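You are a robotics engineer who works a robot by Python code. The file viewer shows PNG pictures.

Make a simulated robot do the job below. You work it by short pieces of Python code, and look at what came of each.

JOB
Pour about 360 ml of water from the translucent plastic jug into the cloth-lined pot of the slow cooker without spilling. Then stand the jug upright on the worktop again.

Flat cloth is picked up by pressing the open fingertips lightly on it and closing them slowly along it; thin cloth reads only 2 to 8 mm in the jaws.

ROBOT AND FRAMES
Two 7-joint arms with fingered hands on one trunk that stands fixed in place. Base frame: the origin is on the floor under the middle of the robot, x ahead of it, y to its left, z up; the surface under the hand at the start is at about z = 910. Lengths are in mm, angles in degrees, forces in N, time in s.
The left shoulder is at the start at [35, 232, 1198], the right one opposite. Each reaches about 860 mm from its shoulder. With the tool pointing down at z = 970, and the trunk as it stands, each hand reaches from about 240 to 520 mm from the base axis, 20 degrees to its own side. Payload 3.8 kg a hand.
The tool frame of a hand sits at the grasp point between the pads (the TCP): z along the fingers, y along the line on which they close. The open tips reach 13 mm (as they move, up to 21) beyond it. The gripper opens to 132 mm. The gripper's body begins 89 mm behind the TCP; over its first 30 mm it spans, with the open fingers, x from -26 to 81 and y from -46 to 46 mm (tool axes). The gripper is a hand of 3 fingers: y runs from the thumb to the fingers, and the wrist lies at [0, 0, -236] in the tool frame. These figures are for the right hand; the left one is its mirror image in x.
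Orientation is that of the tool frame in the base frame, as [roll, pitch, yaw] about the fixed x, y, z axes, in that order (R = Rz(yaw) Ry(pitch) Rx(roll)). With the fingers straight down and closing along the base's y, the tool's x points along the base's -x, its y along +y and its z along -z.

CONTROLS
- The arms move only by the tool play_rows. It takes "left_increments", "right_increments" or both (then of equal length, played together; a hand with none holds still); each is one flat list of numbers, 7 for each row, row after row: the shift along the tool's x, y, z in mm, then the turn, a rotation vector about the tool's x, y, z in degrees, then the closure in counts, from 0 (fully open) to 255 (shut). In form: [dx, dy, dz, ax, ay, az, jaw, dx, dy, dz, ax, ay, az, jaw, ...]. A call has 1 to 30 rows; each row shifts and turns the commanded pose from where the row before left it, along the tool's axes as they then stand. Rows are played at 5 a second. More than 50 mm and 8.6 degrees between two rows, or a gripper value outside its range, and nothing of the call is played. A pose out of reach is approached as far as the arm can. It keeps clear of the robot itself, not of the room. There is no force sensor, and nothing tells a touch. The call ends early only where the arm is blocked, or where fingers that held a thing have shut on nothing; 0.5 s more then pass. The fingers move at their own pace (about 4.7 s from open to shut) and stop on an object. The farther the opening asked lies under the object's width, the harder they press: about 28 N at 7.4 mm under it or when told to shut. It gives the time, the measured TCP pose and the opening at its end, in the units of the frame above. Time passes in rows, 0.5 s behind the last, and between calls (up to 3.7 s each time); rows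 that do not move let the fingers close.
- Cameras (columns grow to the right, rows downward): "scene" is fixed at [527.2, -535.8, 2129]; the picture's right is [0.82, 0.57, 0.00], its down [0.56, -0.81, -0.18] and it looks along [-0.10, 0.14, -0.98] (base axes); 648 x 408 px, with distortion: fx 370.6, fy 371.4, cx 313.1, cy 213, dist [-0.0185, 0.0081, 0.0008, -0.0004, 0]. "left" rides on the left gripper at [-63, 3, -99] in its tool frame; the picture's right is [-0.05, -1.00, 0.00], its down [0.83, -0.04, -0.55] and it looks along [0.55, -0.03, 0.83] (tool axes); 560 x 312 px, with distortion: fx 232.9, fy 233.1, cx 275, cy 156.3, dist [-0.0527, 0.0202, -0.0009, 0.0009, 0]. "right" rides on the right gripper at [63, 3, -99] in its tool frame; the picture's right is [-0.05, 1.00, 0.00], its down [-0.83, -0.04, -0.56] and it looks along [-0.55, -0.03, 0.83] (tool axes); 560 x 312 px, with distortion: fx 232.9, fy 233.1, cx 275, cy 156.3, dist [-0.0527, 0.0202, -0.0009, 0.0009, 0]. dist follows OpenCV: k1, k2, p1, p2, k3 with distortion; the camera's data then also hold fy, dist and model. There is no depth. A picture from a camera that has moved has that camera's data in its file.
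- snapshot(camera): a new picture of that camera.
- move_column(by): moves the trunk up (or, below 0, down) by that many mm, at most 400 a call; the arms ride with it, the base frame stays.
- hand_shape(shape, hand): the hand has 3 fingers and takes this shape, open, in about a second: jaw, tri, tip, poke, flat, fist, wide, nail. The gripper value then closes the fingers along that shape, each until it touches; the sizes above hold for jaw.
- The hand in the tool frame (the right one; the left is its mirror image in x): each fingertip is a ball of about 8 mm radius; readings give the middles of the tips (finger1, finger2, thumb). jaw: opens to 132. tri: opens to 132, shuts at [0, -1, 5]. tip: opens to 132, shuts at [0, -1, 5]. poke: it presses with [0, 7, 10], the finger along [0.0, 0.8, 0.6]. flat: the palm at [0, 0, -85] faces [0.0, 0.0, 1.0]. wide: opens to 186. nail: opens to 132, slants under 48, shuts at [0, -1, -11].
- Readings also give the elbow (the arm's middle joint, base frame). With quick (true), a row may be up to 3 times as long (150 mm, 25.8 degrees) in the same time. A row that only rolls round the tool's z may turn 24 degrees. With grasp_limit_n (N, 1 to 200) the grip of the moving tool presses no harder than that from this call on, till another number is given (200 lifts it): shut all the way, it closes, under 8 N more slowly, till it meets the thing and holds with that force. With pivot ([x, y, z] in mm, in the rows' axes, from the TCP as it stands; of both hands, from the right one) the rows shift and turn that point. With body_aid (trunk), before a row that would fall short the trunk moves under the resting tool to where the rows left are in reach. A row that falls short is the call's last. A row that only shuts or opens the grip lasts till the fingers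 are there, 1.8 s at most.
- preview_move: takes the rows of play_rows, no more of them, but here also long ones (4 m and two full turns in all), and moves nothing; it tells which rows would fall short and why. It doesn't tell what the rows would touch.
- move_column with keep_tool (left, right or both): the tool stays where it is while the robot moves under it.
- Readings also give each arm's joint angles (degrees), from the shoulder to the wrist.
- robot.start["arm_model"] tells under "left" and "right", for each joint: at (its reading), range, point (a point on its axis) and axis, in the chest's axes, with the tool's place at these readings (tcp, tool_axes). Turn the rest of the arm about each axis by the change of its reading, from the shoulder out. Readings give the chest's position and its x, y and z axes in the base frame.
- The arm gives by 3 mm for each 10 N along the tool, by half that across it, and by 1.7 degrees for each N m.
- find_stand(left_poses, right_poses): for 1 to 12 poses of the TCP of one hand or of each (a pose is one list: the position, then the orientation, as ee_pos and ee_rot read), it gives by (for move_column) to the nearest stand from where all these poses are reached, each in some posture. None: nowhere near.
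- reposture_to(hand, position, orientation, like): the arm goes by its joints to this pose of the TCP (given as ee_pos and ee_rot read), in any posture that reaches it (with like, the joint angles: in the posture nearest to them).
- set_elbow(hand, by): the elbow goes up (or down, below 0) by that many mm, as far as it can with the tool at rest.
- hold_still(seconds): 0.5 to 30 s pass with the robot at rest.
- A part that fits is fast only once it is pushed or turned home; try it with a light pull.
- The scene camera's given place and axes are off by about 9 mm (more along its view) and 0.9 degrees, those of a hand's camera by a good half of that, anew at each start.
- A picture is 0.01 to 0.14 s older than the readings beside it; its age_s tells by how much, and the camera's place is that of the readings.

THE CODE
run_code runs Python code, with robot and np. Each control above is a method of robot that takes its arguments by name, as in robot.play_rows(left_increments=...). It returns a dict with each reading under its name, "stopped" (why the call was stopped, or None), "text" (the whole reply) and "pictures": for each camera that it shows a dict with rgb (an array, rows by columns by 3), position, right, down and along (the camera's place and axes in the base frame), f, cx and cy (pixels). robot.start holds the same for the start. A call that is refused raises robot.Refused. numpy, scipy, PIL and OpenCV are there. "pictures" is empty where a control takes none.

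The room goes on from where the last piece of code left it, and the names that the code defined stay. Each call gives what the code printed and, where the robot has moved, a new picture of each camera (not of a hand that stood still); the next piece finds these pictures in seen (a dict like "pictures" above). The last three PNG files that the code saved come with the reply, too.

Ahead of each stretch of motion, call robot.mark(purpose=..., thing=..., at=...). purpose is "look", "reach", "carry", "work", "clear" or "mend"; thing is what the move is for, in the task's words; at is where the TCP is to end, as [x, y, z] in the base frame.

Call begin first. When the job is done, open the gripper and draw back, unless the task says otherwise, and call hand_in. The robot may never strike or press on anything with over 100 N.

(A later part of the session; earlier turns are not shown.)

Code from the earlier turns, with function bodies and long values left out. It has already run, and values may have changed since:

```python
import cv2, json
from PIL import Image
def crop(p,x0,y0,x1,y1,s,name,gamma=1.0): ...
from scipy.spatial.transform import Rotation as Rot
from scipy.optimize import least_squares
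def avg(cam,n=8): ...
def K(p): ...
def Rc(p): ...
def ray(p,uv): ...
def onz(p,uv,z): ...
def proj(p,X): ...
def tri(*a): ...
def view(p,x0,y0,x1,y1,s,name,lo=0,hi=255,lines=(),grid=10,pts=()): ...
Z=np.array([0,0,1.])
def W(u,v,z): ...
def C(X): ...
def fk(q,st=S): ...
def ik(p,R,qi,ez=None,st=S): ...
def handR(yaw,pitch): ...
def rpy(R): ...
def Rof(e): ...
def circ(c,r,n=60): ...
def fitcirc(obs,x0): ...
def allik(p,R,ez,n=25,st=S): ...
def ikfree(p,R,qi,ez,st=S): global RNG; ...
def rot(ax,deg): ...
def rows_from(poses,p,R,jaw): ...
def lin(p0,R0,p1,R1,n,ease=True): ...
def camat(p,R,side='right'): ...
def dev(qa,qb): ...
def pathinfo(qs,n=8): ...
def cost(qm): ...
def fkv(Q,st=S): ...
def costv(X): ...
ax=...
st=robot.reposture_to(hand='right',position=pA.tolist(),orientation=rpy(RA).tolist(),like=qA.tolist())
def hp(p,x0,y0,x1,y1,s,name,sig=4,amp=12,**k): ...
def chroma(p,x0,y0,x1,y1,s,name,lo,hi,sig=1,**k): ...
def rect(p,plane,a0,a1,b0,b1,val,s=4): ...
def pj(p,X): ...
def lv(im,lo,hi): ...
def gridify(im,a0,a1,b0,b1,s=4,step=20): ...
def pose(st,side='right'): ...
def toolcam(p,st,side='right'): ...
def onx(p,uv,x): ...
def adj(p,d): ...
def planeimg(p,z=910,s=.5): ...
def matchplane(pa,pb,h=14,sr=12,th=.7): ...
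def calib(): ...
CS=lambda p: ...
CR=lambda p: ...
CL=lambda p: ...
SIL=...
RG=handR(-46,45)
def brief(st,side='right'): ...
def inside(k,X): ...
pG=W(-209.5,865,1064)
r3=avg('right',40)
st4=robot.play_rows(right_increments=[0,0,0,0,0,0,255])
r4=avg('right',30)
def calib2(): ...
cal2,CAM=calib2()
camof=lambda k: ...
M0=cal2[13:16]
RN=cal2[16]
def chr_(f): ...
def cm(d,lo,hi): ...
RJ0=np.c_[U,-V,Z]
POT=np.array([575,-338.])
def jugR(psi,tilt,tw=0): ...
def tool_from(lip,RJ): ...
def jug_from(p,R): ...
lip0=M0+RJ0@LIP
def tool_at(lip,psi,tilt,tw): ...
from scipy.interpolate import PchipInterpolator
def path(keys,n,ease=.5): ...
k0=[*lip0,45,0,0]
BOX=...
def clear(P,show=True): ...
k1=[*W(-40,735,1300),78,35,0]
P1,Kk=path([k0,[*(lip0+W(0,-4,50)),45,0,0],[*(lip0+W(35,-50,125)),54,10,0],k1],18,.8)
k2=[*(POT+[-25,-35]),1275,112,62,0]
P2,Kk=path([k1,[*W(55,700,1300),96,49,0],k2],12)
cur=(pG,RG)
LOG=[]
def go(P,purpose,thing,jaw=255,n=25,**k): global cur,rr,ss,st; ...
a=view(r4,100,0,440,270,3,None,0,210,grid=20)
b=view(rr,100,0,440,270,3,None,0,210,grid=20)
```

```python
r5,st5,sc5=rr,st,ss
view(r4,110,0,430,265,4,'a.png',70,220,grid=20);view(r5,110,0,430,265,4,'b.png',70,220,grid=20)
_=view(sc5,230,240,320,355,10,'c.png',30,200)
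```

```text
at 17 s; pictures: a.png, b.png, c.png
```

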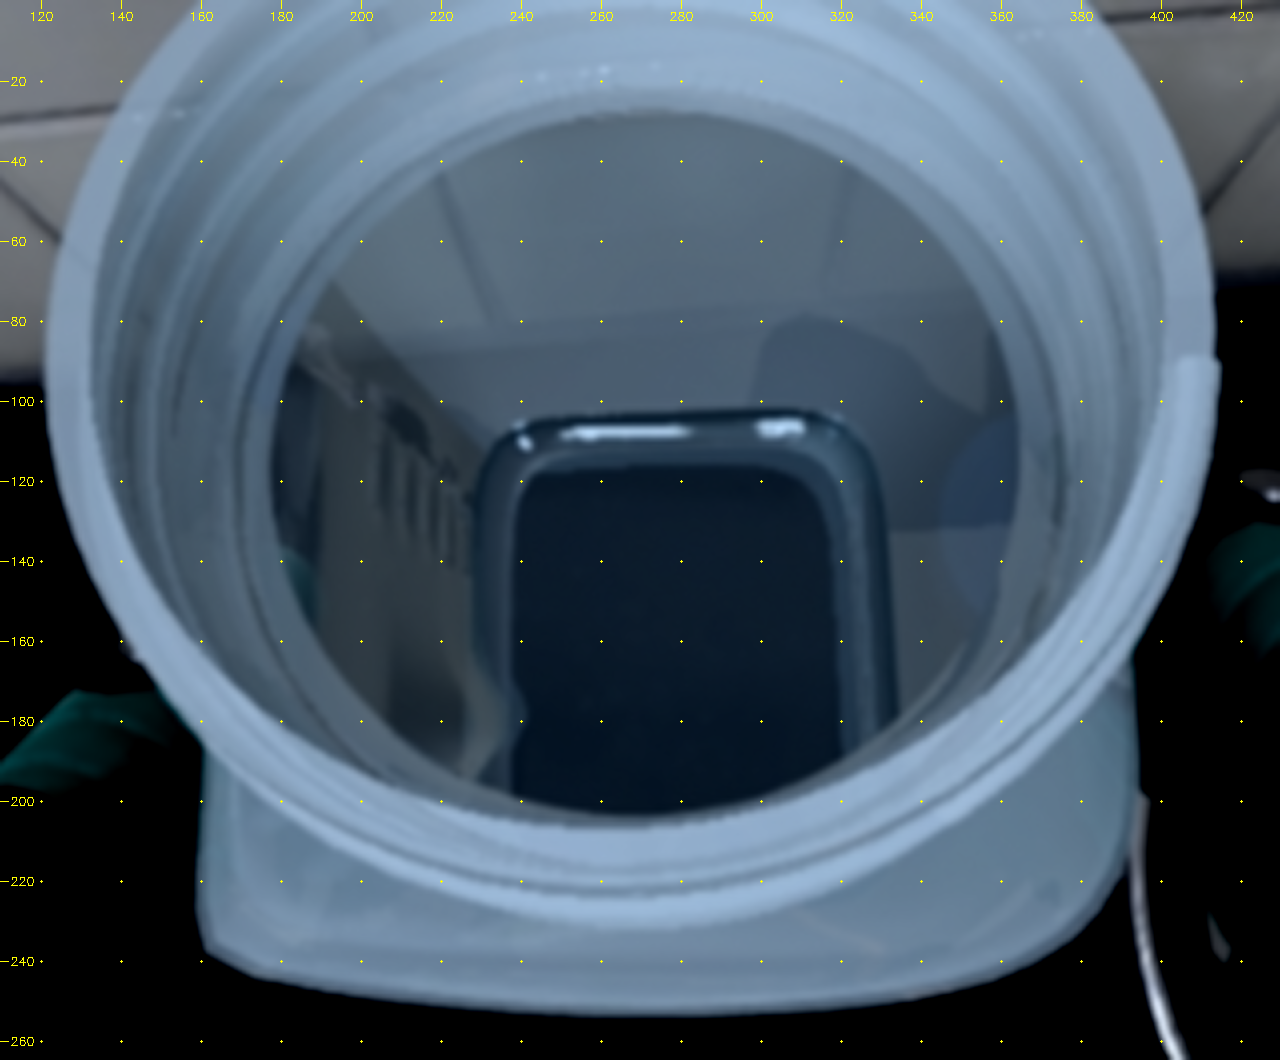

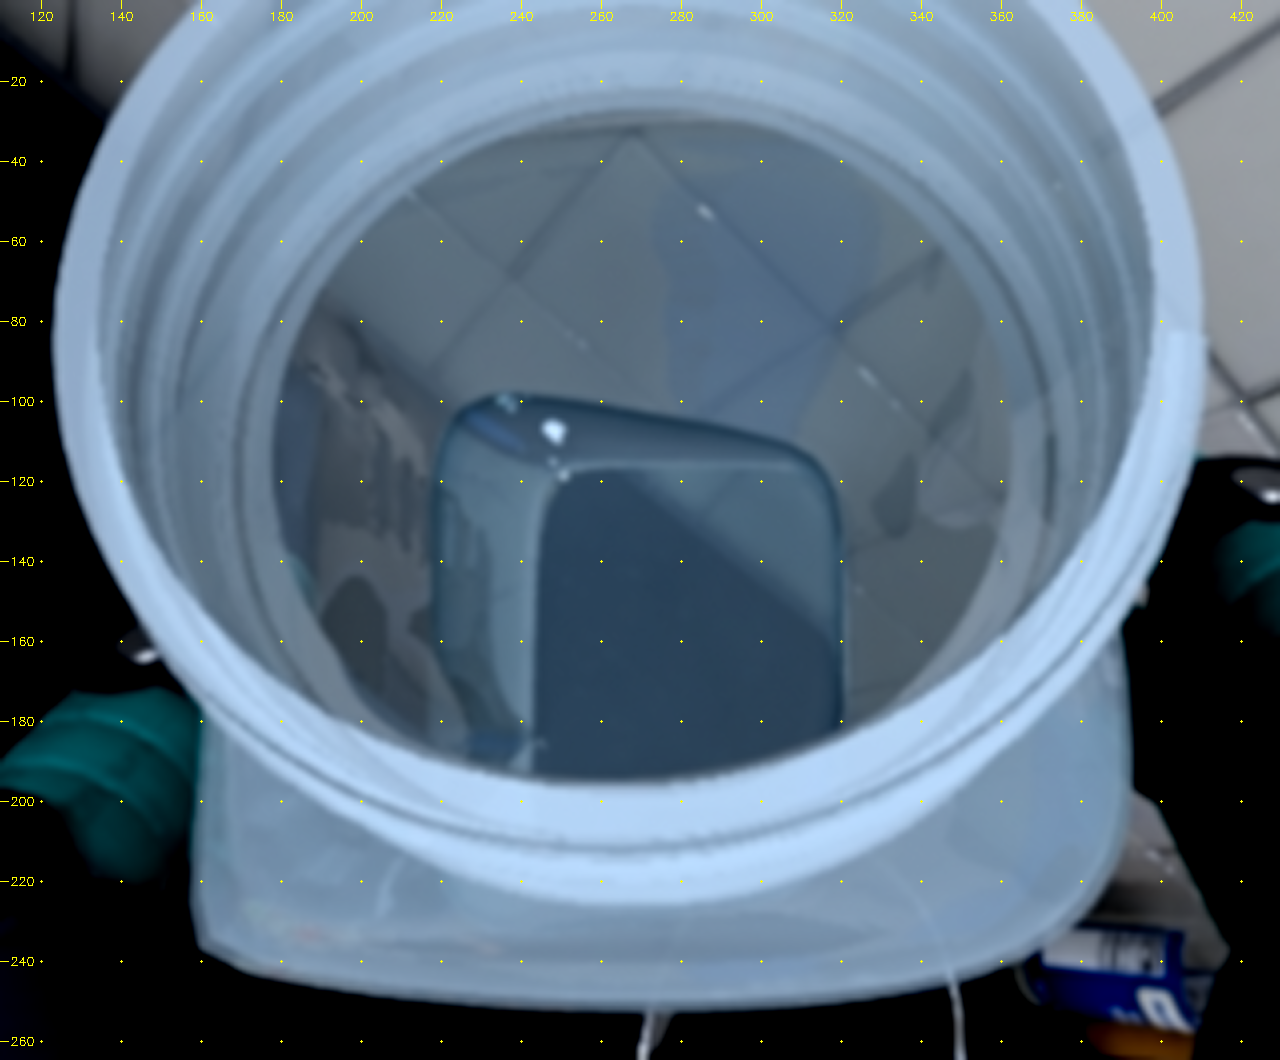

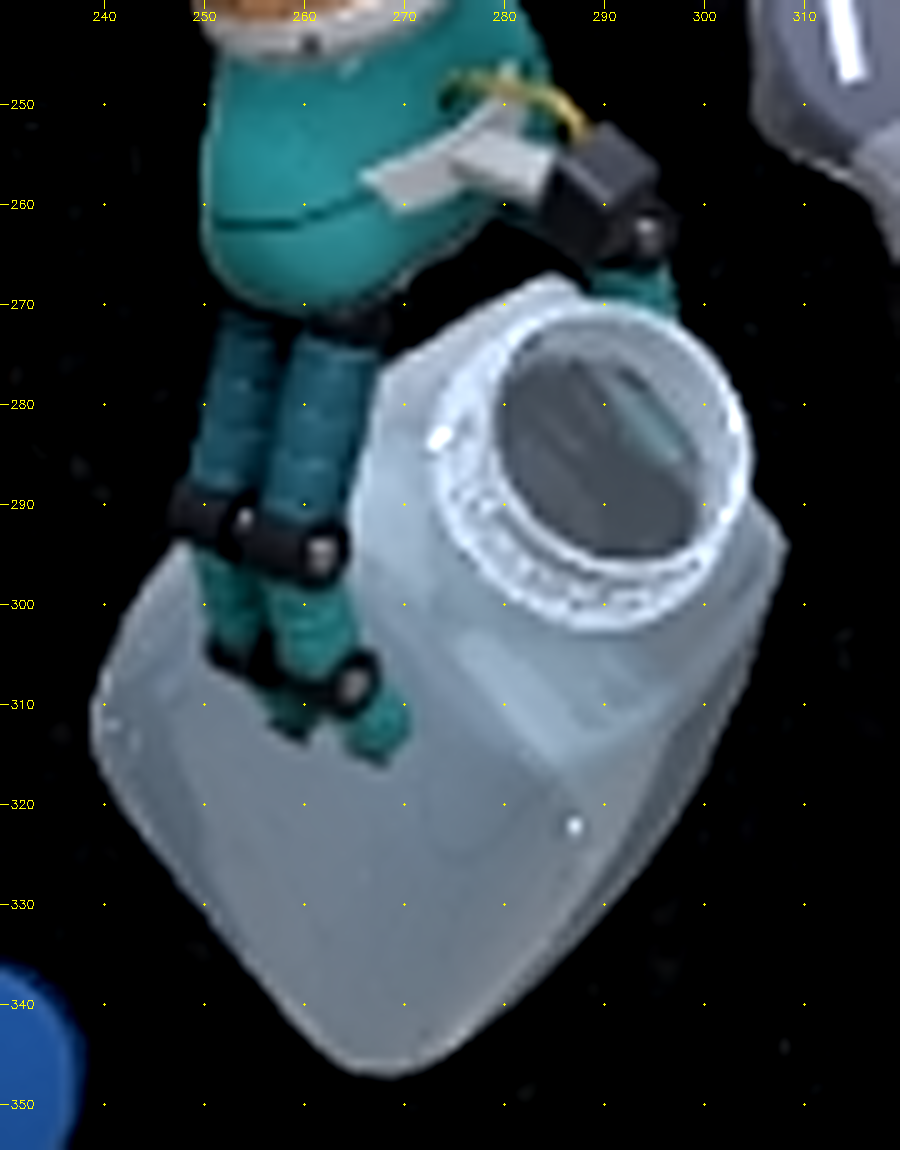

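```python
from scipy.ndimage import map_coordinates,gaussian_filter1d
from scipy.interpolate import splprep,splev
def samp(g,uv): return map_coordinates(g,[uv[...,1],uv[...,0]],order=1,mode='nearest')
def snap(g,uv,nr,w,sign=0):
    t=np.arange(-w-2,w+2.01,.25);tg=np.c_[-nr[:,1],nr[:,0]]
    pr=np.mean([samp(g,uv[:,None]+t[None,:,None]*nr[:,None]+k*tg[:,None]) for k in(-1,0,1)],0)
    d=gaussian_filter1d(pr,2.5,axis=1,order=1)*4
    d=np.abs(d) if np.ndim(sign)==0 and sign==0 else d*np.reshape(sign,(-1,1))
    d[:,:8]=-9;d[:,-8:]=-9;i=d.argmax(1);return uv+t[i,None]*nr,d.max(1)
def curve(pts,n):
    pts=np.array(pts,float);tck,_=splprep(pts.T,s=0,k=min(3,len(pts)-1));s=np.linspace(0,1,n)
    uv=np.array(splev(s,tck)).T;d=np.array(splev(s,tck,der=1)).T;d/=np.linalg.norm(d,axis=1,keepdims=True);return uv,np.c_[d[:,1],-d[:,0]]
def incam(p,o,R):
    c=dict(p);c['position']=R.T@(p['position']-o)
    for k in('right','down','along'):c[k]=R.T@p[k]
    return c
J3=incam(CAM['r3'],M0,RJ0);print(J3['position'])
gB=lambda p:p['f32'][...,2]*1.6-p['f32'][...,0]*.6
ED=[([(157,3),(137,30),(123,62),(119.5,95),(125,128),(140,159)],0,24),([(388,4),(402,30),(411,58),(414,82)],0,14),
([(215,198),(240,205),(268,207.5),(300,203.5),(325,194.5)],0,14),
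([(186,160),(178,135),(177,110),(184,82),(200,58),(225,38),(260,28),(300,31),(335,49),(357,79),(364,110),(362,135)],-27,50),
([(160,195),(159,210),(158.3,228)],-50,10),([(178,245.5),(210,250.5),(270,254.3),(330,251),(365,241.5),(385,226),(393,205),(393.5,180)],-65,36),
([(189.5,105),(189.3,125),(188.5,150)],-85,8)]
EX=[];EN=[];ES=[]
for pts,z,n in ED:
    uv,nr=curve(pts,n);uv,s=snap(gB(r3),uv,nr,2);sg=np.sign(samp(gB(r3),uv+1.5*nr)-samp(gB(r3),uv-1.5*nr))
    EX.append(onz(J3,uv,z));EN.append(nr);ES.append(sg)
print('neck bottom r',np.linalg.norm(EX[3][:,:2],axis=1)[::5],'rim',np.linalg.norm(EX[0][:,:2],axis=1)[::5])
EX,EN,ES=map(np.concatenate,(EX,EN,ES))
def jcam(p,d):
    piv=np.array([0,0,-75.]);Rm=Rot.from_rotvec(np.radians(d[3:])).as_matrix()
    c=incam(J3,piv+d[:3]-Rm@piv,Rm);c['f32']=p['f32'];c['rgb']=p['rgb'];return c
def track(p,d=np.zeros(6),ws=(5,3,2,1.5)):
    for w in ws:
        uv,s=snap(gB(p),pj(jcam(p,d),EX),EN,w,ES);ok=s>1.5
        f=lambda x:((pj(jcam(p,x),EX)-uv)*EN).sum(1)[ok]
        o=least_squares(f,d,loss='cauchy',f_scale=w/4);d=o.x
    print('jug shift',d.round(2).tolist(),'med res %.2f'%np.median(np.abs(o.fun)),ok.sum());return d
d4=track(r4);d5=track(r5,np.array([0,-1,-1,1,0,0.]))
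def upJ(p,d): return Rc(jcam(p,d)).T@(Rc(CR(p))@Z)
def tt(n): return np.degrees(np.arccos(n[2]/np.linalg.norm(n))),np.degrees(np.arctan2(n[1],-n[0]))
print(tt(upJ(r4,d4)),tt(upJ(r5,d5)))
uv,nr=curve([(237,200),(237,160),(238,130),(241,120),(250,116.7),(300,116),(312,121),(317,133),(320,185)],40);uv,_=snap(r3['f32'].mean(2),uv,nr,1.5);FL=onz(J3,uv,-220)
_=view(jcam(r5,d5),110,0,430,265,4,'a.png',70,220,grid=20,pts=list(pj(jcam(r5,d5),EX)),lines=[(FL,(255,0,0))])
```

```text
[-2.2 28.3 44.2]
neck bottom r [30.  31.  31.9 32.7 33.3 33.5 33.2 32.6 31.7 30.7] rim [31.5 31.5 31.6 31.7 31.6]
jug shift [-0.16, -0.21, -0.35, -0.01, 0.06, -0.02] med res 0.00 155
jug shift [0.45, -0.64, -1.02, 1.13, -0.46, 0.13] med res 0.24 152
(np.float64(0.17702910832854551), np.float64(-170.17269991657994)) (np.float64(34.341372144968346), np.float64(1.7444512793333657))
at 17 s; pictures: a.png
```

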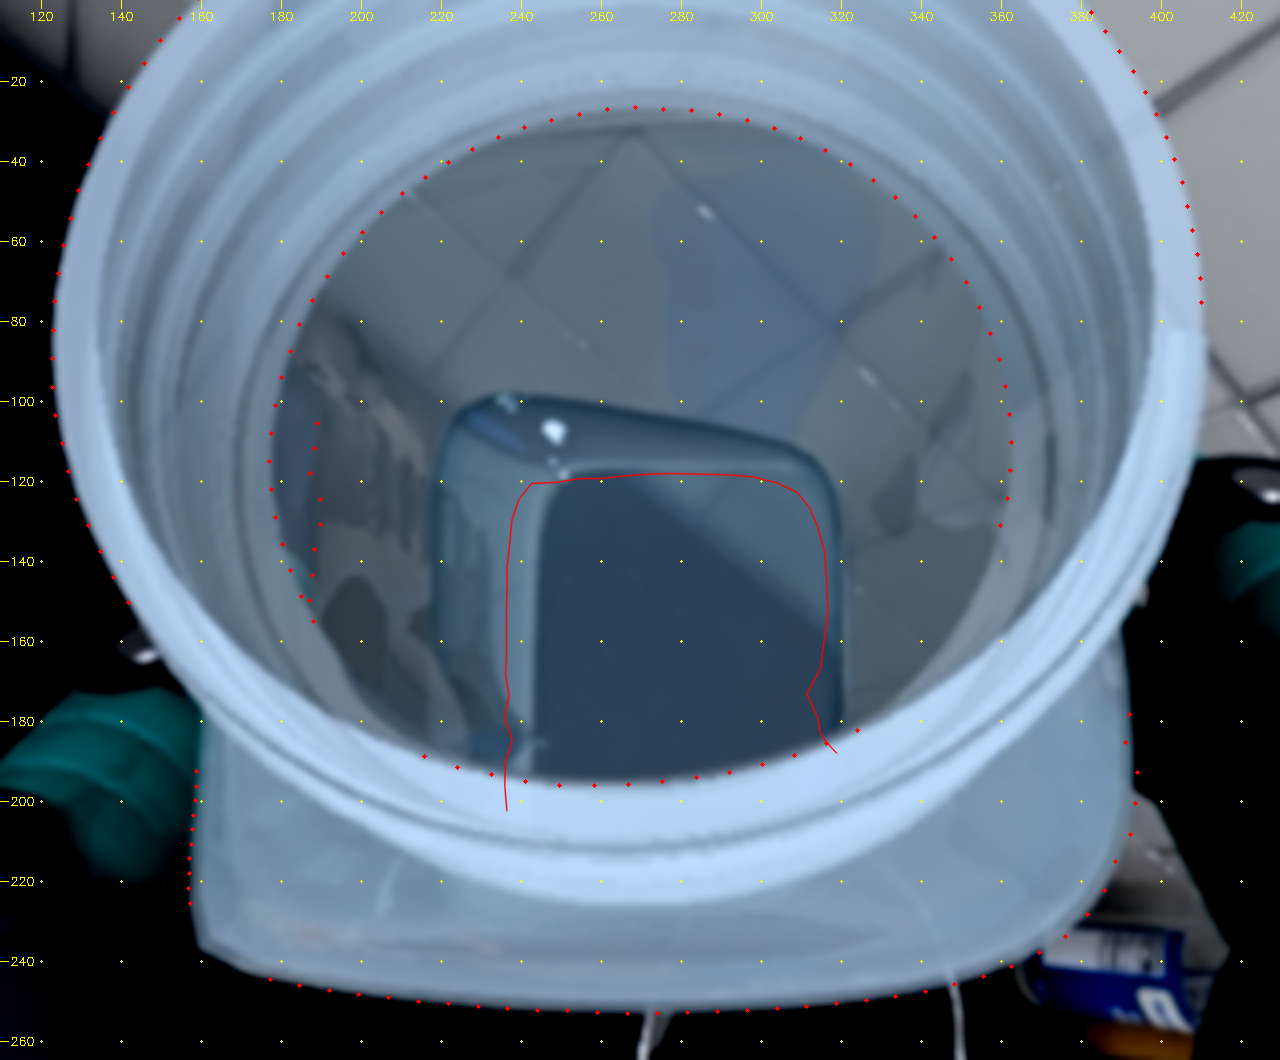

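```python
k2=[*(POT+[-22,-22]),1280,112,64,0]
P2,Kk=path([k1,[*W(55,690,1308),96,50,0],k2],13,.8);clear(P2[5:])
go(P2,'carry','translucent plastic jug')
r6,st6,sc6=rr,st,ss
d6=track(r6,d5);print(tt(upJ(r6,d6)))
view(jcam(r6,d6),110,0,430,265,4,'a.png',70,220,grid=20,pts=list(pj(jcam(r6,d6),EX)))
view(sc6,280,180,430,320,8,'b.png',30,220)
_=chroma(rr,150,20,400,260,5,'c.png',3,17)
```

```text
0 tcp [  -7.1  750.8 1281.3] zmin 1132 vmax 922 umin -152 cooker 61 plug 37
1 tcp [  14.6  745.2 1285.2] zmin 1140 vmax 921 umin -127 cooker 56 plug 23
2 tcp [  36.   739.2 1286.6] zmin 1146 vmax 918 umin -101 cooker 50 plug 21
3 tcp [  56.3  733.2 1285.4] zmin 1150 vmax 915 umin -75 cooker 46 plug 25
4 tcp [  74.4  727.4 1282.6] zmin 1151 vmax 911 umin -52 cooker 41 plug 26
5 tcp [  89.4  722.3 1279.2] zmin 1152 vmax 906 umin -32 cooker 37 plug 27
6 tcp [ 100.2  718.5 1276.3] zmin 1152 vmax 903 umin -18 cooker 34 plug 27
7 tcp [ 106.   716.3 1274.6] zmin 1152 vmax 900 umin -10 cooker 33 plug 27
None 20.2 pos [581.0, -432.7, 1272.7] [ 104.9  716.8 1272.7] rot [108.6, -18.3, 63.8] open 91.6 
 tips [[12.7, 51.6, 5.7], [-11.4, 53.9, 6.5], [0.2, -58.1, 4.3]] 
 q [-16.7, 127.1, 39.1, 107.4, -127.5, 52.8, -78.0] elbow [-275.3  424.3 1353.8] chest [-5.6, 0.8, 1171.7]
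 err [-0.5 -1.2 -1.9] [-0.3, 0.36, 0.15] []
jug shift [1.16, -0.64, -1.25, 0.79, -1.03, 0.25] med res 0.23 152
(np.float64(62.69003368541921), np.float64(1.1085603207595998))
at 20 s; pictures: scene, right, a.png, b.png, c.png
```

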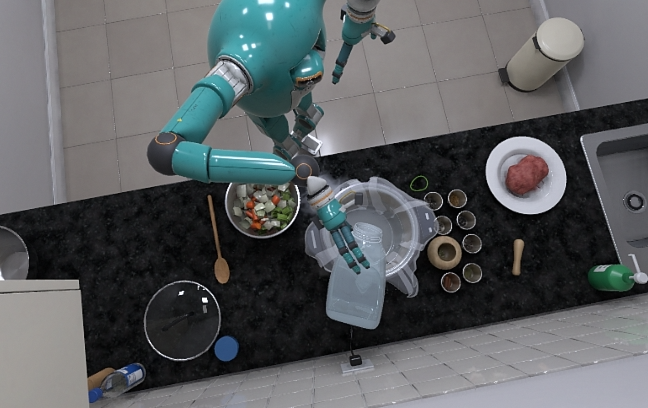

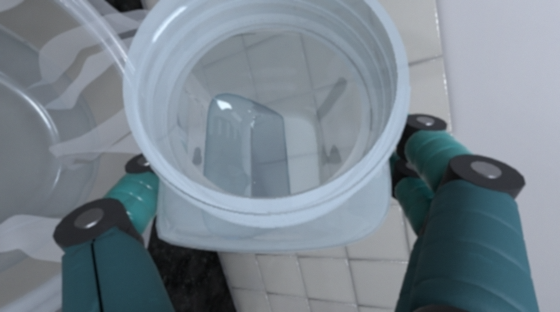

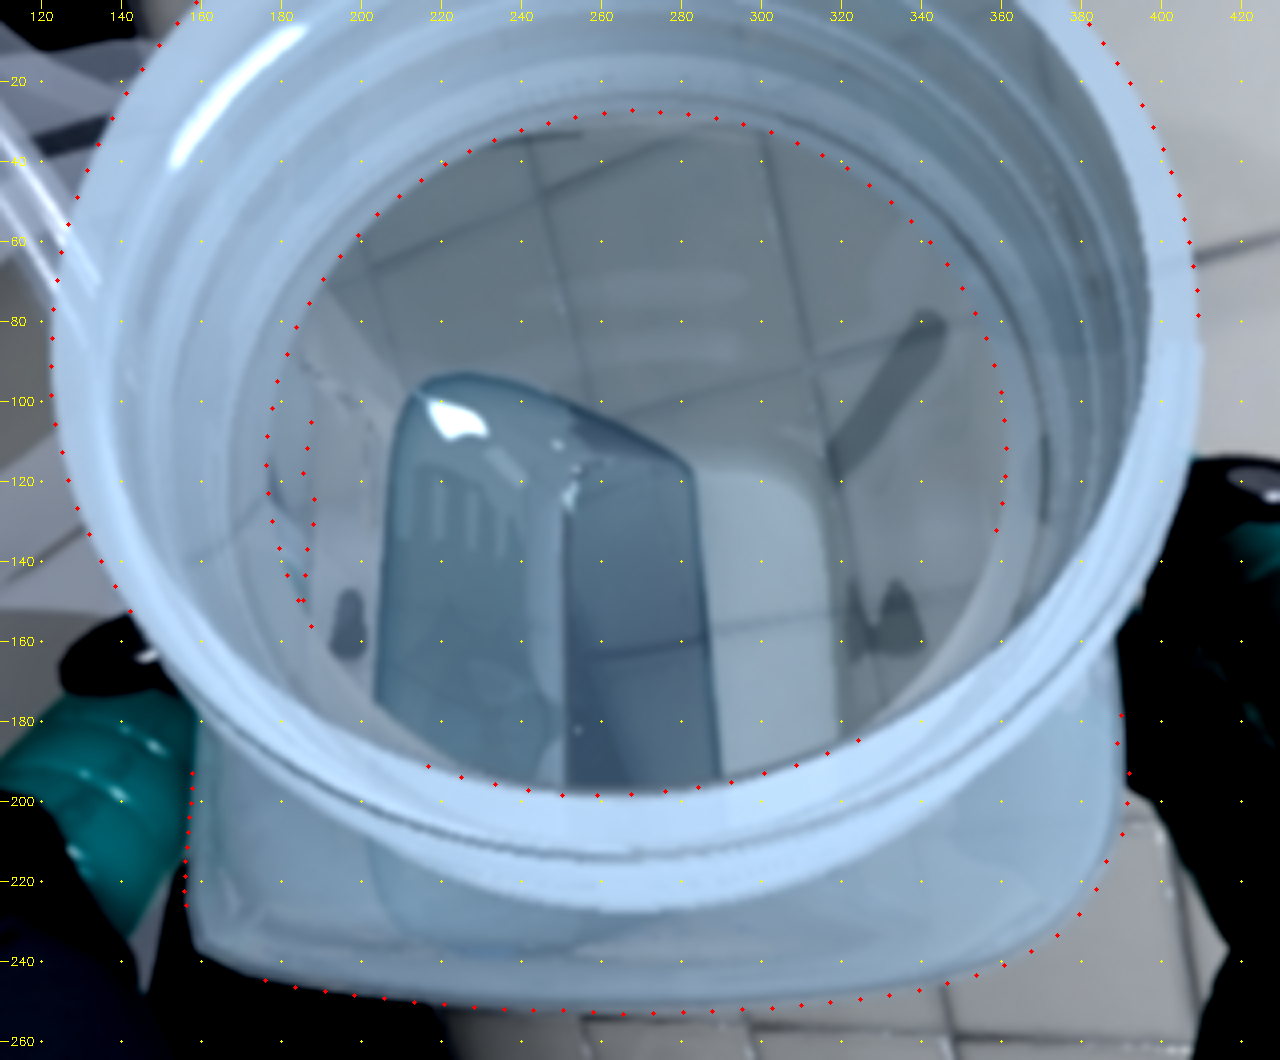

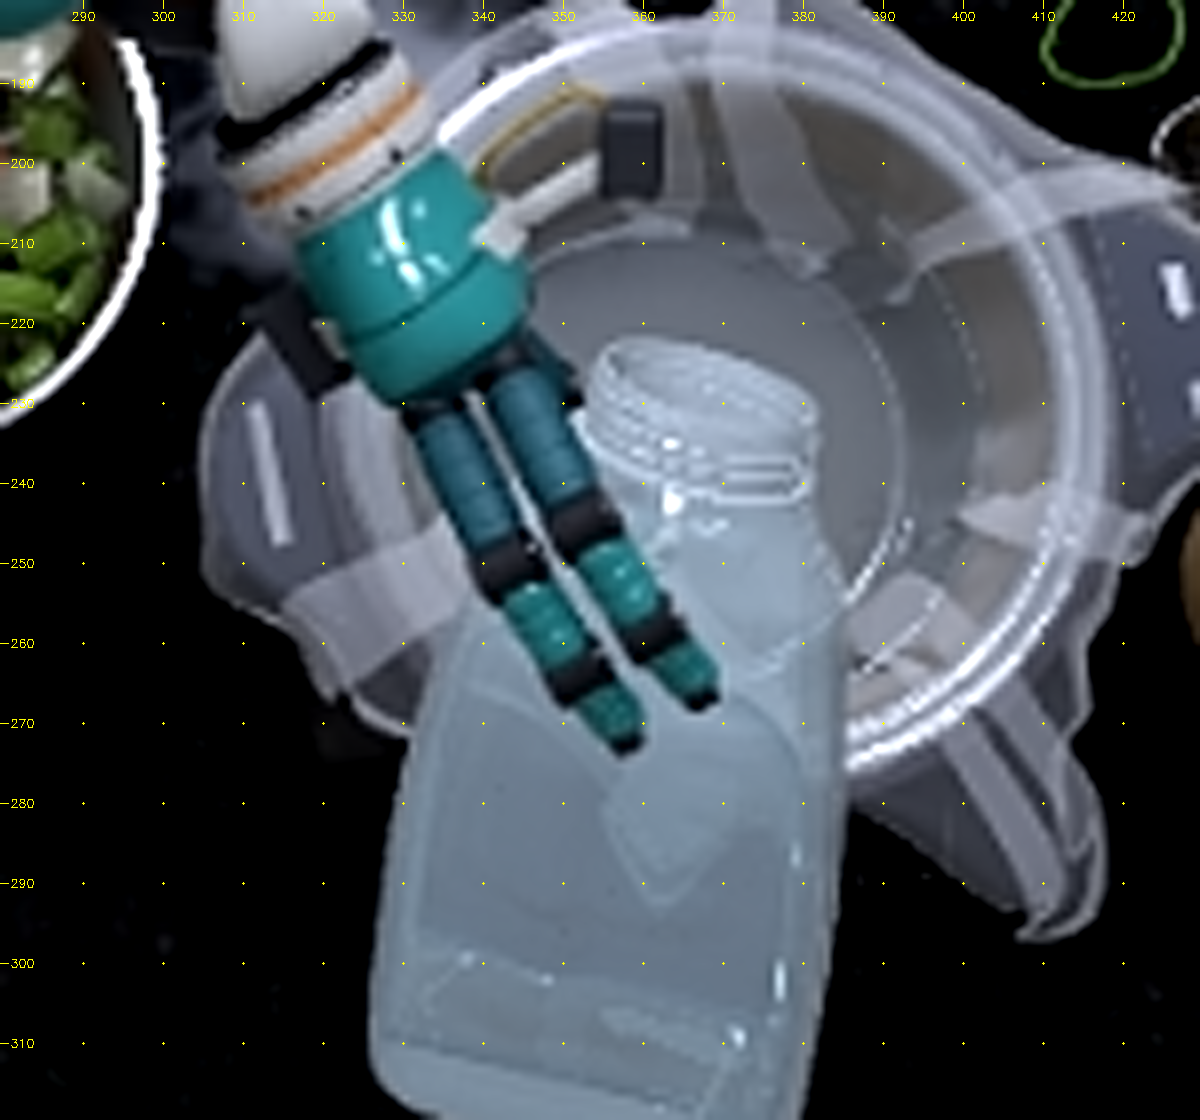

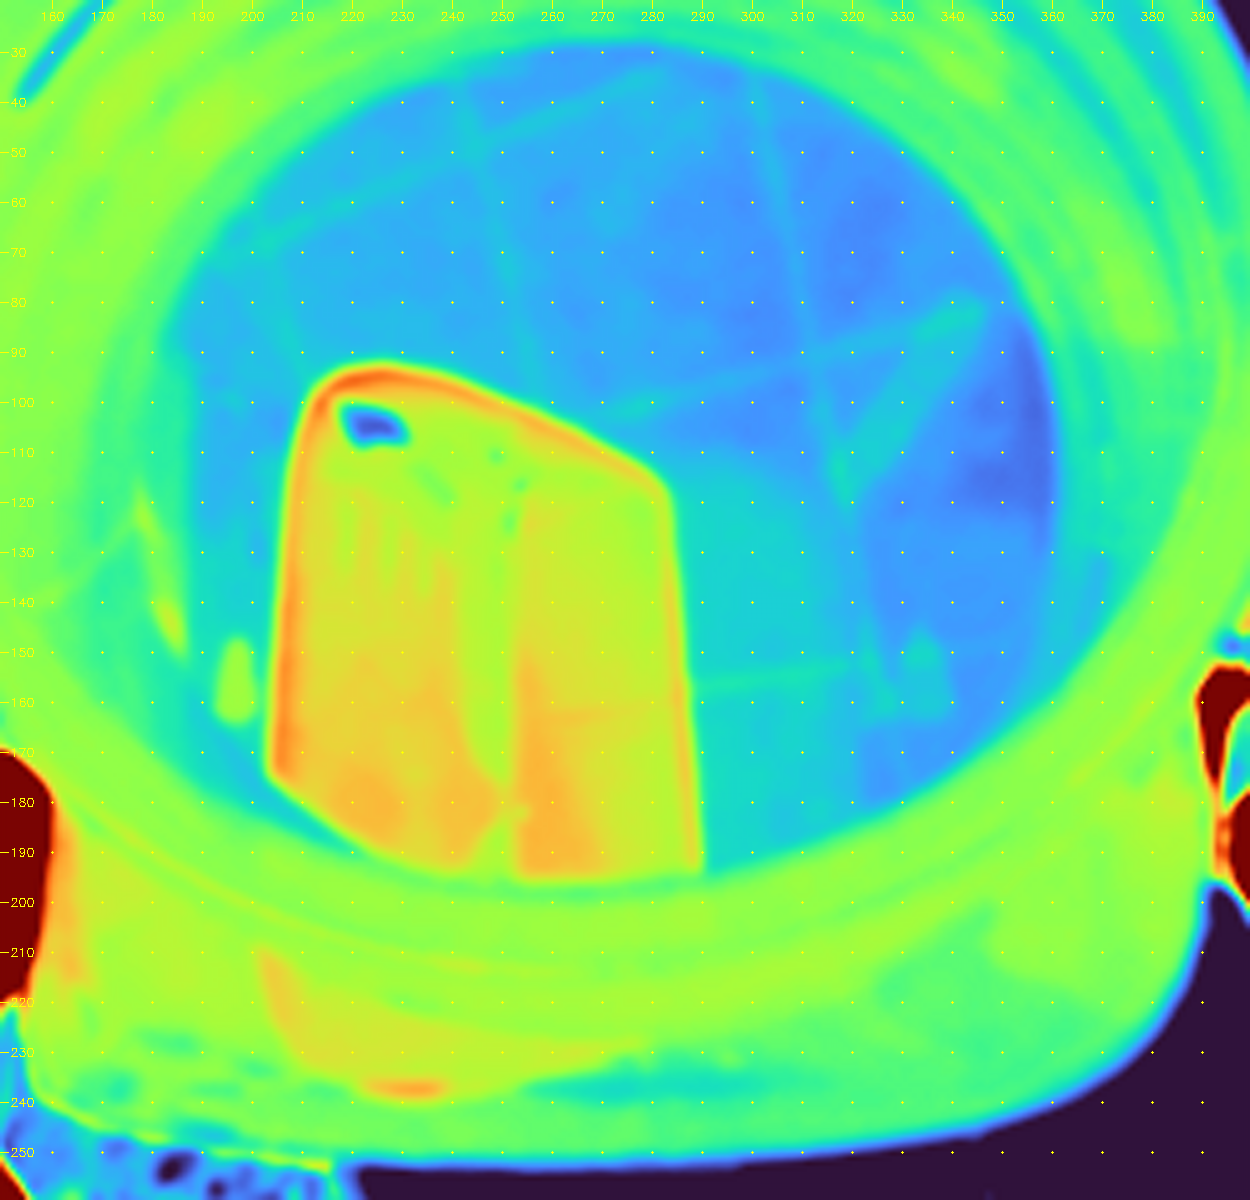

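```python
def chm(p): return chr_(cv2.GaussianBlur(p['f32'],(0,0),.5))
def trace(p,segs,w=1.5):
    out=[]
    for pts in segs:
        L=np.linalg.norm(np.diff(np.array(pts,float),axis=0),axis=1).sum()
        uv,nr=curve(pts,max(3,int(L/4)));uv,_=snap(chm(p),uv,nr,w);out.append(uv)
    return np.concatenate(out)
WL={}
WL[3]=(r3,np.zeros(6),trace(r3,[[(229,194),(234,184),(234,176),(229,167),(226.5,150),(227,125),(231,110),(240,103.7),(270,102),(305,100.7),(318,102.5),(327,111),(331,125),(333,150),(335.3,176)]]))
WL[5]=(r5,d5,trace(r5,[[(225,176),(219,166),(216.7,150),(216,130),(218,112),(224,101),(236,97),(255,99),(280,103),(305,108),(317,115),(321.5,128),(322.5,150),(322,178)]]))
WL[6]=(r6,d6,trace(r6,[[(203,173),(204,150),(206,122),(208.5,103),(214,94),(226,91.5),(242,95),(262,103.5),(281,113.5)],[(284,121),(287,155),(290.5,192)],[(201,212),(204,225),(209,235),(220,239.5),(235,240.5),(250,238),(265,234.5),(278,231)]]))
def onplane(c,uv,n,h):
    d=ray(c,uv);return c['position']+d*((h-n@c['position'])/(d@n))[:,None]
import matplotlib;matplotlib.use('Agg');import matplotlib.pyplot as plt
c6=jcam(r6,d6);n6=upJ(r6,d6);h6=(onz(c6,[(284,121),(287,155),(290.5,192)],-222)@n6);print(h6)
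c5=jcam(r5,d5);n5=upJ(r5,d5);h5=(onz(c5,[(322.5,150),(322,178)],-217)@n5);print(h5)
fig,ax=plt.subplots(1,3,figsize=(17,8))
for k,n,h in((3,Z,-188),(5,n5,h5.mean()),(6,n6,h6.mean())):
    X=onplane(jcam(*WL[k][:2]),WL[k][2],n,h)
    for a,(i,j) in zip(ax,((0,1),(0,2),(1,2))):a.plot(X[:,i],X[:,j],'.');a.set_aspect(1);a.grid(True)
plt.tight_layout();plt.savefig('a.png',dpi=90);plt.close()
def jugworld(p,d):
    c=jcam(p,d);w=CR(p);R=Rc(w).T@Rc(c);return w['position']-R@c['position'],R
o6,R6=jugworld(r6,d6);s6=incam(CS(sc6),o6,R6);print(s6['position'])
_=view(s6,310,210,400,340,10,'b.png',80,200,pts=list(pj(s6,onplane(c6,WL[6][2],n6,h6.mean()))),lines=[(circ([0,0,0],31.5),(255,0,0))])
_=chroma(sc6,310,210,400,340,10,'c.png',7,14,.7)
```

```text
Traceback (most recent call last):
  File "code34", line 15, in <module>
    import matplotlib;matplotlib.use('Agg');import matplotlib.pyplot as plt
    ^^^^^^^^^^^^^^^^^
ModuleNotFoundError: No module named 'matplotlib'
at 20 s; pictures: none, as the robot has not moved
```

```python
COL=[(255,80,80),(80,255,80),(90,160,255),(255,0,255),(0,255,255),(255,160,0),(255,255,255)]
def plot3(Xs,name,s=4):
    ims=[]
    for (i,j),(a0,a1,b0,b1) in zip(((0,1),(0,2),(1,2)),((-70,70,120,-120),(-70,70,10,-230),(-90,65,10,-230))):
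        im=gridify(np.zeros((abs(b1-b0)*s,(a1-a0)*s,3),np.uint8),a0,a1,b0,b1,s)
        for X,c in zip(Xs,COL*3):
            for x in X: cv2.circle(im,(int((x[i]-a0)*s),int((b0-x[j])*s)),2,c,-1)
        ims.append(im)
    Image.fromarray(np.hstack(ims)).save(name)
c6=jcam(r6,d6);n6=upJ(r6,d6);h6=(onz(c6,[(284,121),(287,155),(290.5,192)],-222)@n6);print(h6)
c5=jcam(r5,d5);n5=upJ(r5,d5);h5=(onz(c5,[(322.5,150),(322,178)],-217)@n5);print(h5)
plot3([onplane(jcam(*WL[k][:2]),WL[k][2],n,h) for k,n,h in((3,Z,-188),(5,n5,h5.mean()),(6,n6,h6.mean()))],'a.png')
def jugworld(p,d):
    c=jcam(p,d);w=CR(p);R=Rc(w).T@Rc(c);return w['position']-R@c['position'],R
o6,R6=jugworld(r6,d6);s6=incam(CS(sc6),o6,R6);print(s6['position'])
_=view(s6,310,210,400,340,10,'b.png',80,200,pts=list(pj(s6,onplane(c6,WL[6][2],n6,h6.mean()))),lines=[(circ([0,0,0],31.5),(255,0,0))])
_=chroma(sc6,310,210,400,340,10,'c.png',7,14,.7)
```

```text
[-90.2 -89.4 -88.3]
[-149.6 -151.4]
[-801.9  104.8  258.7]
at 20 s; pictures: a.png, b.png, c.png
```

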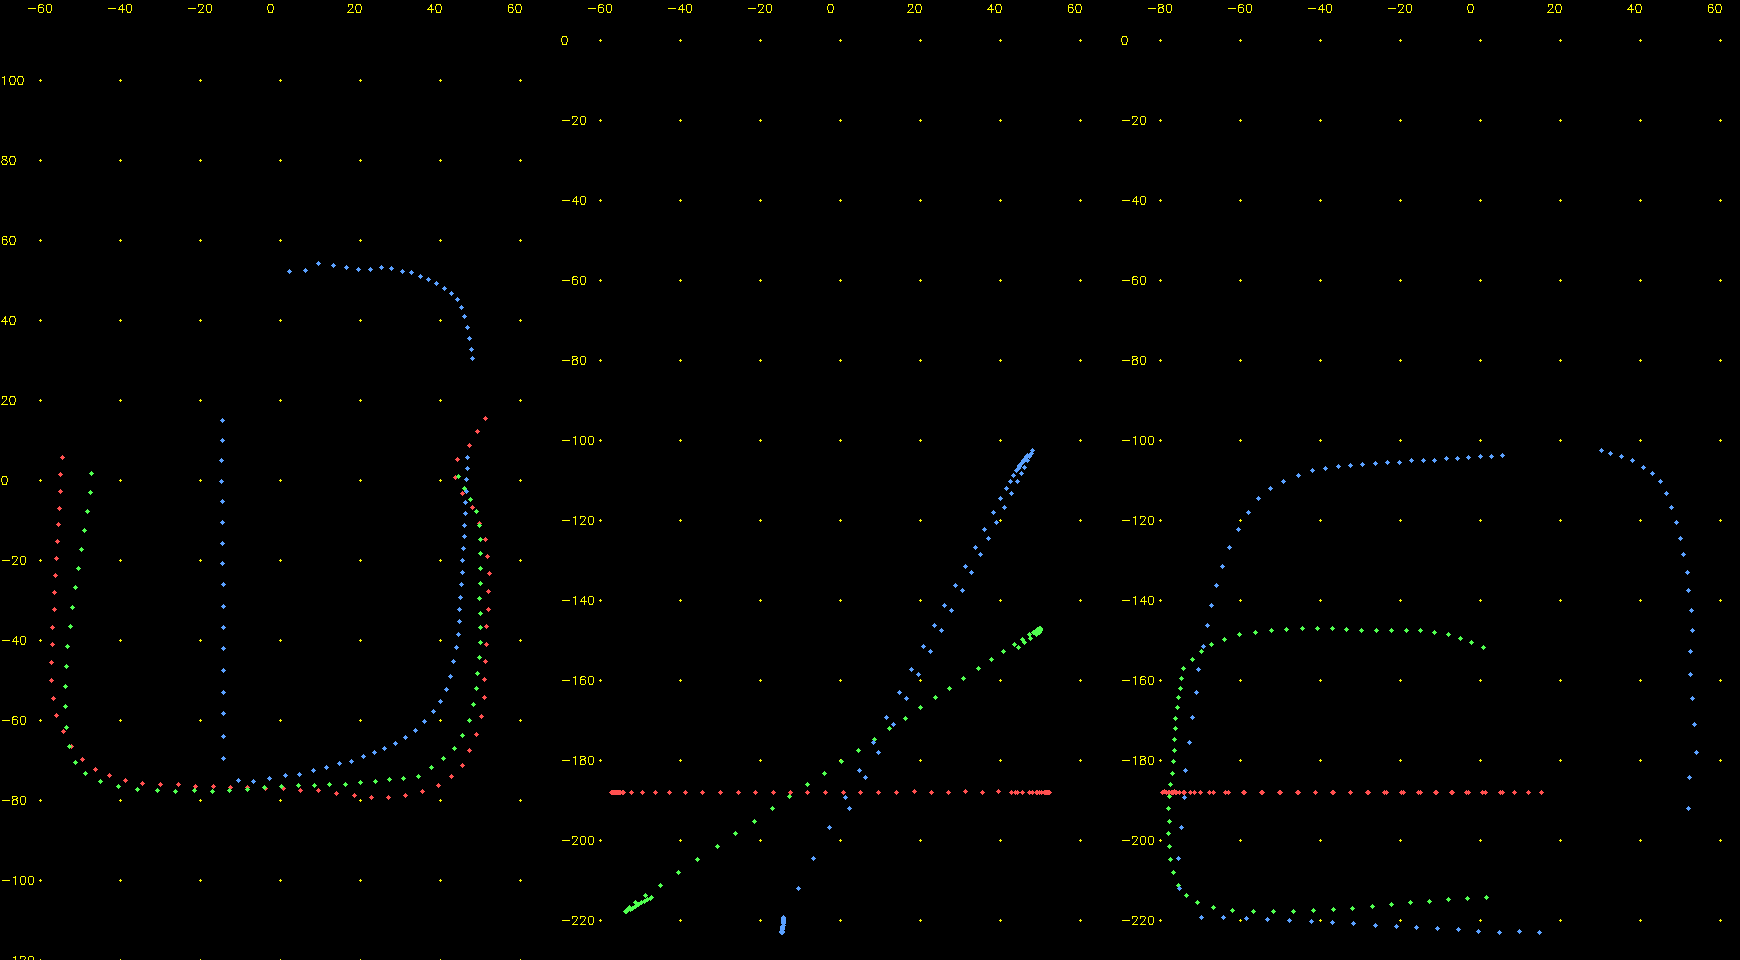

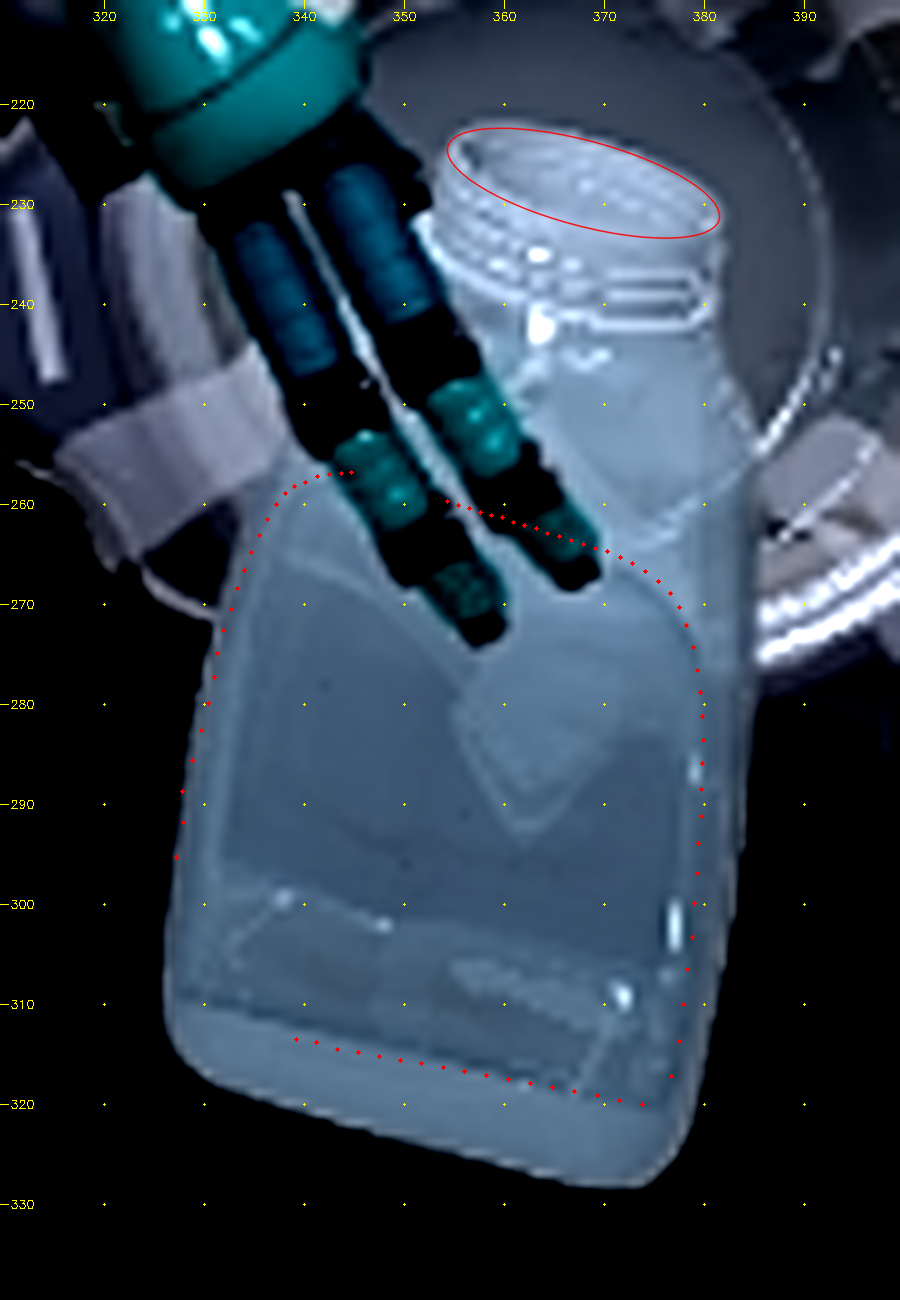

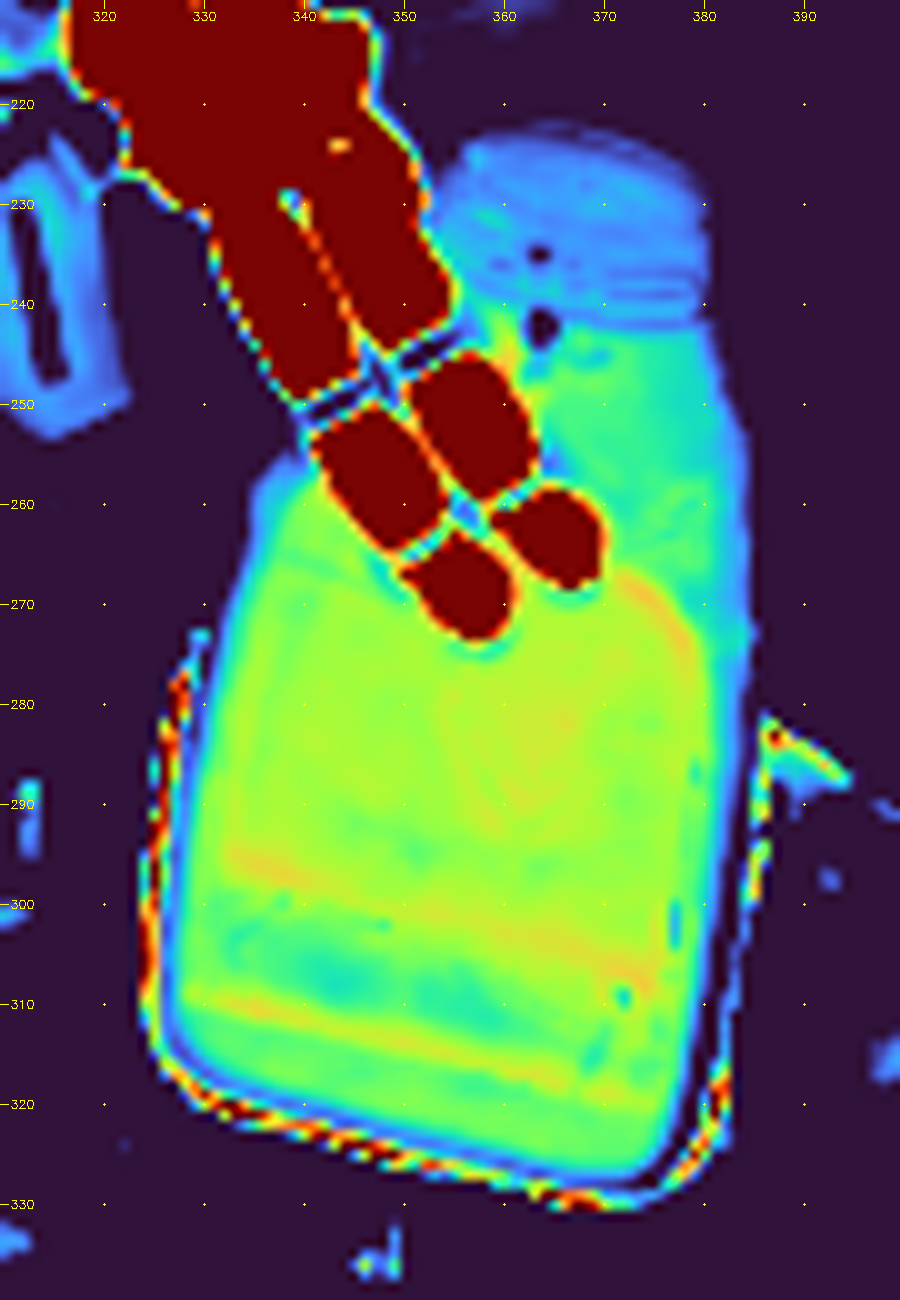

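```python
ZK=np.array([-222,-190,-150,-110,-80,-60,-48,-36,-24.]);NK=len(ZK)
PR=np.array([[52,52,50,47,45,44,42,36,30],[-54,-57,-59,-56,-48,-43,-40,-35,-30],[47,52,55,53,50,47,44,37,30],[-78,-78,-72,-66,-58,-52,-47,-38,-30],
 [14,14,15,15,15,15,16,22,29],[20,20,22,24,24,24,24,26,29]],float)
def unpack(x): return x[:6*NK].reshape(6,NK),x[6*NK:6*NK+8]
E0=np.array([-222,8,7,3,0.03,0.0,12,0.]);ESD=np.array([1.5,3,3,3,.04,.04,5,.04])
def sdf(X,x):
    T,e=unpack(x);a,b,z=X[...,0],X[...,1],X[...,2]
    zk=np.r_[ZK,-21,0];end=[RN,-RN,RN,-RN,RN,RN]
    aL,aR,bN,bF,rL,rR=[np.interp(z,zk,np.r_[t,v,v]) for t,v in zip(T,end)]
    w=np.clip((-z-24)/30,0,1)
    aL=aL+w*e[4]*(b+20)-e[2]*np.exp(-((b-e[3])/10)**2)*np.clip((-z-115)/35,0,1);bF=bF+w*e[5]*a;bN=bN+w*e[7]*a
    r=np.where(a>0,np.where(b<0,rL,rL+w*(e[6]-14)),rR)
    qa=np.maximum(a-aL,aR-a)+r;qb=np.maximum(b-bN,bF-b)+r
    d=np.hypot(np.maximum(qa,0),np.maximum(qb,0))+np.minimum(np.maximum(qa,qb),0)-r
    qa=d+e[1];qb=e[0]-z+e[1]
    return np.hypot(np.maximum(qa,0),np.maximum(qb,0))+np.minimum(np.maximum(qa,qb),0)-e[1]
from scipy.stats import qmc
LO,HI=np.array([-66,-88,-228.]),np.array([62,64,0.]);GP=LO+(HI-LO)*qmc.Sobol(3,seed=0).random(2**17);DV=np.prod(HI-LO)/len(GP)/1000
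soft=lambda d:np.clip(.5-d/2,0,1)
def vol(x,n,h,occ=None):
    if occ is None:occ=soft(sdf(GP,x))
    return (occ*soft(GP@n-h)).sum()*DV
o5,R5=jugworld(r5,d5)
SI=[(incam(CAM['sc1'],M0,RJ0),[p for p in SIL['sc1']],1.5),(incam(CAM['r1'],M0,RJ0),[p for p in SIL['r1'] if p[1]>82 or p[0]<290],1.3),(incam(CAM['r2'],M0,RJ0),[p for p in SIL['r2'] if p[1]>35],1),
(J3,[(160,195),(158.3,228),(161,238),(178,245.5),(210,250.5),(270,254.3),(330,251),(365,241.5),(385,226),(393,205),(393.5,180)],1),
(s6,[(332,270),(329.6,280),(327.6,290),(326,301),(326,312),(330,317.8),(377,325),(380,315),(382.3,300),(384,285),(385.2,270),(385,255)],2),
(incam(CS(sc5),o5,R5),[(239,311),(243,322),(252,333),(262,344),(268,347),(276,344),(290,330),(301,315),(308,294),(285,267.5),(272,274),(244,299)],2)]
SP=[];SW=[]
for c,uv,s in SI:
    d=ray(c,uv);t0=(np.array([0,-10,-120])-c['position'])@d.T
    SP.append(c['position']+(t0[:,None]+np.arange(-150,150,4))[...,None]*d[:,None]);SW+=[s]*len(uv)
SP=np.concatenate(SP);SW=np.array(SW)*1.5
H0={3:-186,5:-150.5,6:-89.3};SAME=[3,5,6];XS={6:[(s6,[(330,310.2),(345,314),(360,317.5),(372,320),(373,266.5),(378,271.5),(380,279)])]}
HP={};NN={}
def fitjug(x0=None):
    ks=list(WL);cs={k:jcam(*WL[k][:2]) for k in ks};ns={k:(Z if k==3 else upJ(*WL[k][:2])) for k in ks};m=6*NK+8
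    def nn(x,i,k): return ns[k] if k==3 else rot([1,0,0],x[m+3*i+1])@rot([0,1,0],x[m+3*i+2])@ns[k]
    def f(x):
        T,e=unpack(x);D=T-PR
        r=[(D/5).ravel(),(np.diff(D,axis=1)/2.5).ravel(),(e-E0)/ESD]
        s=sdf(SP,x);s[SP[...,2]>-20]=99;r.append((s.min(1)-1.8)/SW)
        occ=soft(sdf(GP,x));vs={}
        for i,k in enumerate(ks):
            n=nn(x,i,k);h=x[m+3*i]+(n-ns[k])@[20,0,-140]
            r.append(sdf(onplane(cs[k],WL[k][2],n,h),x)/1.2);vs[k]=vol(x,n,h,occ);r.append(x[m+3*i+1:m+3*i+3]/.35);NN[k]=(n,h)
            for c,uv in XS.get(k,[]):r.append(sdf(onplane(c,uv,n,h),x)/2)
            if k in HP:r.append([(h+RN*np.hypot(*n[:2])-HP[k][0])/HP[k][1]])
        v=np.array([vs[k] for k in SAME]);r.append((v-v.mean())/4);f.vs=vs
        return np.concatenate(r)
    xi=np.r_[PR.ravel(),E0,np.array([[H0[k],0,0] for k in ks]).ravel()]
    if x0 is not None:xi[:len(x0)]=x0
    s=least_squares(f,xi,loss='soft_l1',max_nfev=14);f(s.x)
    print(*unpack(s.x),s.x[m:],{k:round(float(v)) for k,v in f.vs.items()},'rms %.2f'%np.sqrt((s.fun**2).mean()),sep='\n');return s.x
xm=fitjug()
def nof(tilt,tw): return jugR(0,tilt,tw).T@Z
def cap(x,n,over=0): return vol(x,n,-RN*np.hypot(*n[:2])+over)
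for tw in(0,10,20):print(tw,[(t,round(cap(xm,nof(t,tw)))) for t in range(84,106,2)])
for psi in(115,125):
 for tw in (0,8,15,22):
    P,Kk=path([k2,[*POT,1215,psi,80,tw*.8],[*POT,1185,psi,90,tw],[*POT,1172,psi,105,tw]],24,0)
    print(psi,tw,robot.preview_move(right_increments=rows_from(P,*cur,255))['text'].split('\n')[0][:150],Kk[[14,17,20],4])
```

```text
[[ 58.7  51.7  51.2  47.6  47.7  45.7  44.3  37.4  31.1]
 [-54.7 -55.5 -56.3 -55.1 -50.2 -46.4 -44.9 -38.4 -32.6]
 [ 46.3  52.   53.6  49.2  49.4  46.4  44.7  37.4  30.3]
 [-77.7 -77.1 -70.8 -63.1 -57.  -52.  -48.  -38.6 -30.5]
 [ 15.   17.4  19.5  19.9  16.6  16.1  16.7  22.4  29.3]
 [ 20.4  21.8  23.7  24.6  23.5  23.   22.7  25.1  28.3]]
[-220.7    9.2    8.9    2.8    0.1   -0.    11.3   -0. ]
[-186.3   -0.     0.  -153.8   -5.6    0.   -92.4    2.     2.4]
{3: 459, 5: 459, 6: 457}
rms 1.09
0 [(84, 724), (86, 623), (88, 523), (90, 423), (92, 322), (94, 223), (96, 128), (98, 62), (100, 33), (102, 17), (104, 8)]
10 [(84, 751), (86, 648), (88, 547), (90, 445), (92, 344), (94, 244), (96, 151), (98, 81), (100, 40), (102, 21), (104, 10)]
20 [(84, 767), (86, 662), (88, 556), (90, 452), (92, 351), (94, 256), (96, 182), (98, 120), (100, 69), (102, 37), (104, 21)]
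115 0 every row is in reach [89.5 94.7 99.8]
115 8 every row is in reach [88.8 94.2 99.6]
115 15 every row is in reach [87.6 93.4 99.2]
115 22 every row is in reach [86.  92.3 98.6]
125 0 right hand would fall short: row 13, 14 (row 13: joint 5 at its end (1 is at the shoulder); short by 4.0 mm and 2.0 degrees; another posture of the ar [87.8 93.5 99.3]
125 8 every row is in reach [86.9 92.9 99. ]
125 15 every row is in reach [85.7 92.1 98.5]
125 22 every row is in reach [84.3 91.  98. ]
at 20 s; pictures: scene
```

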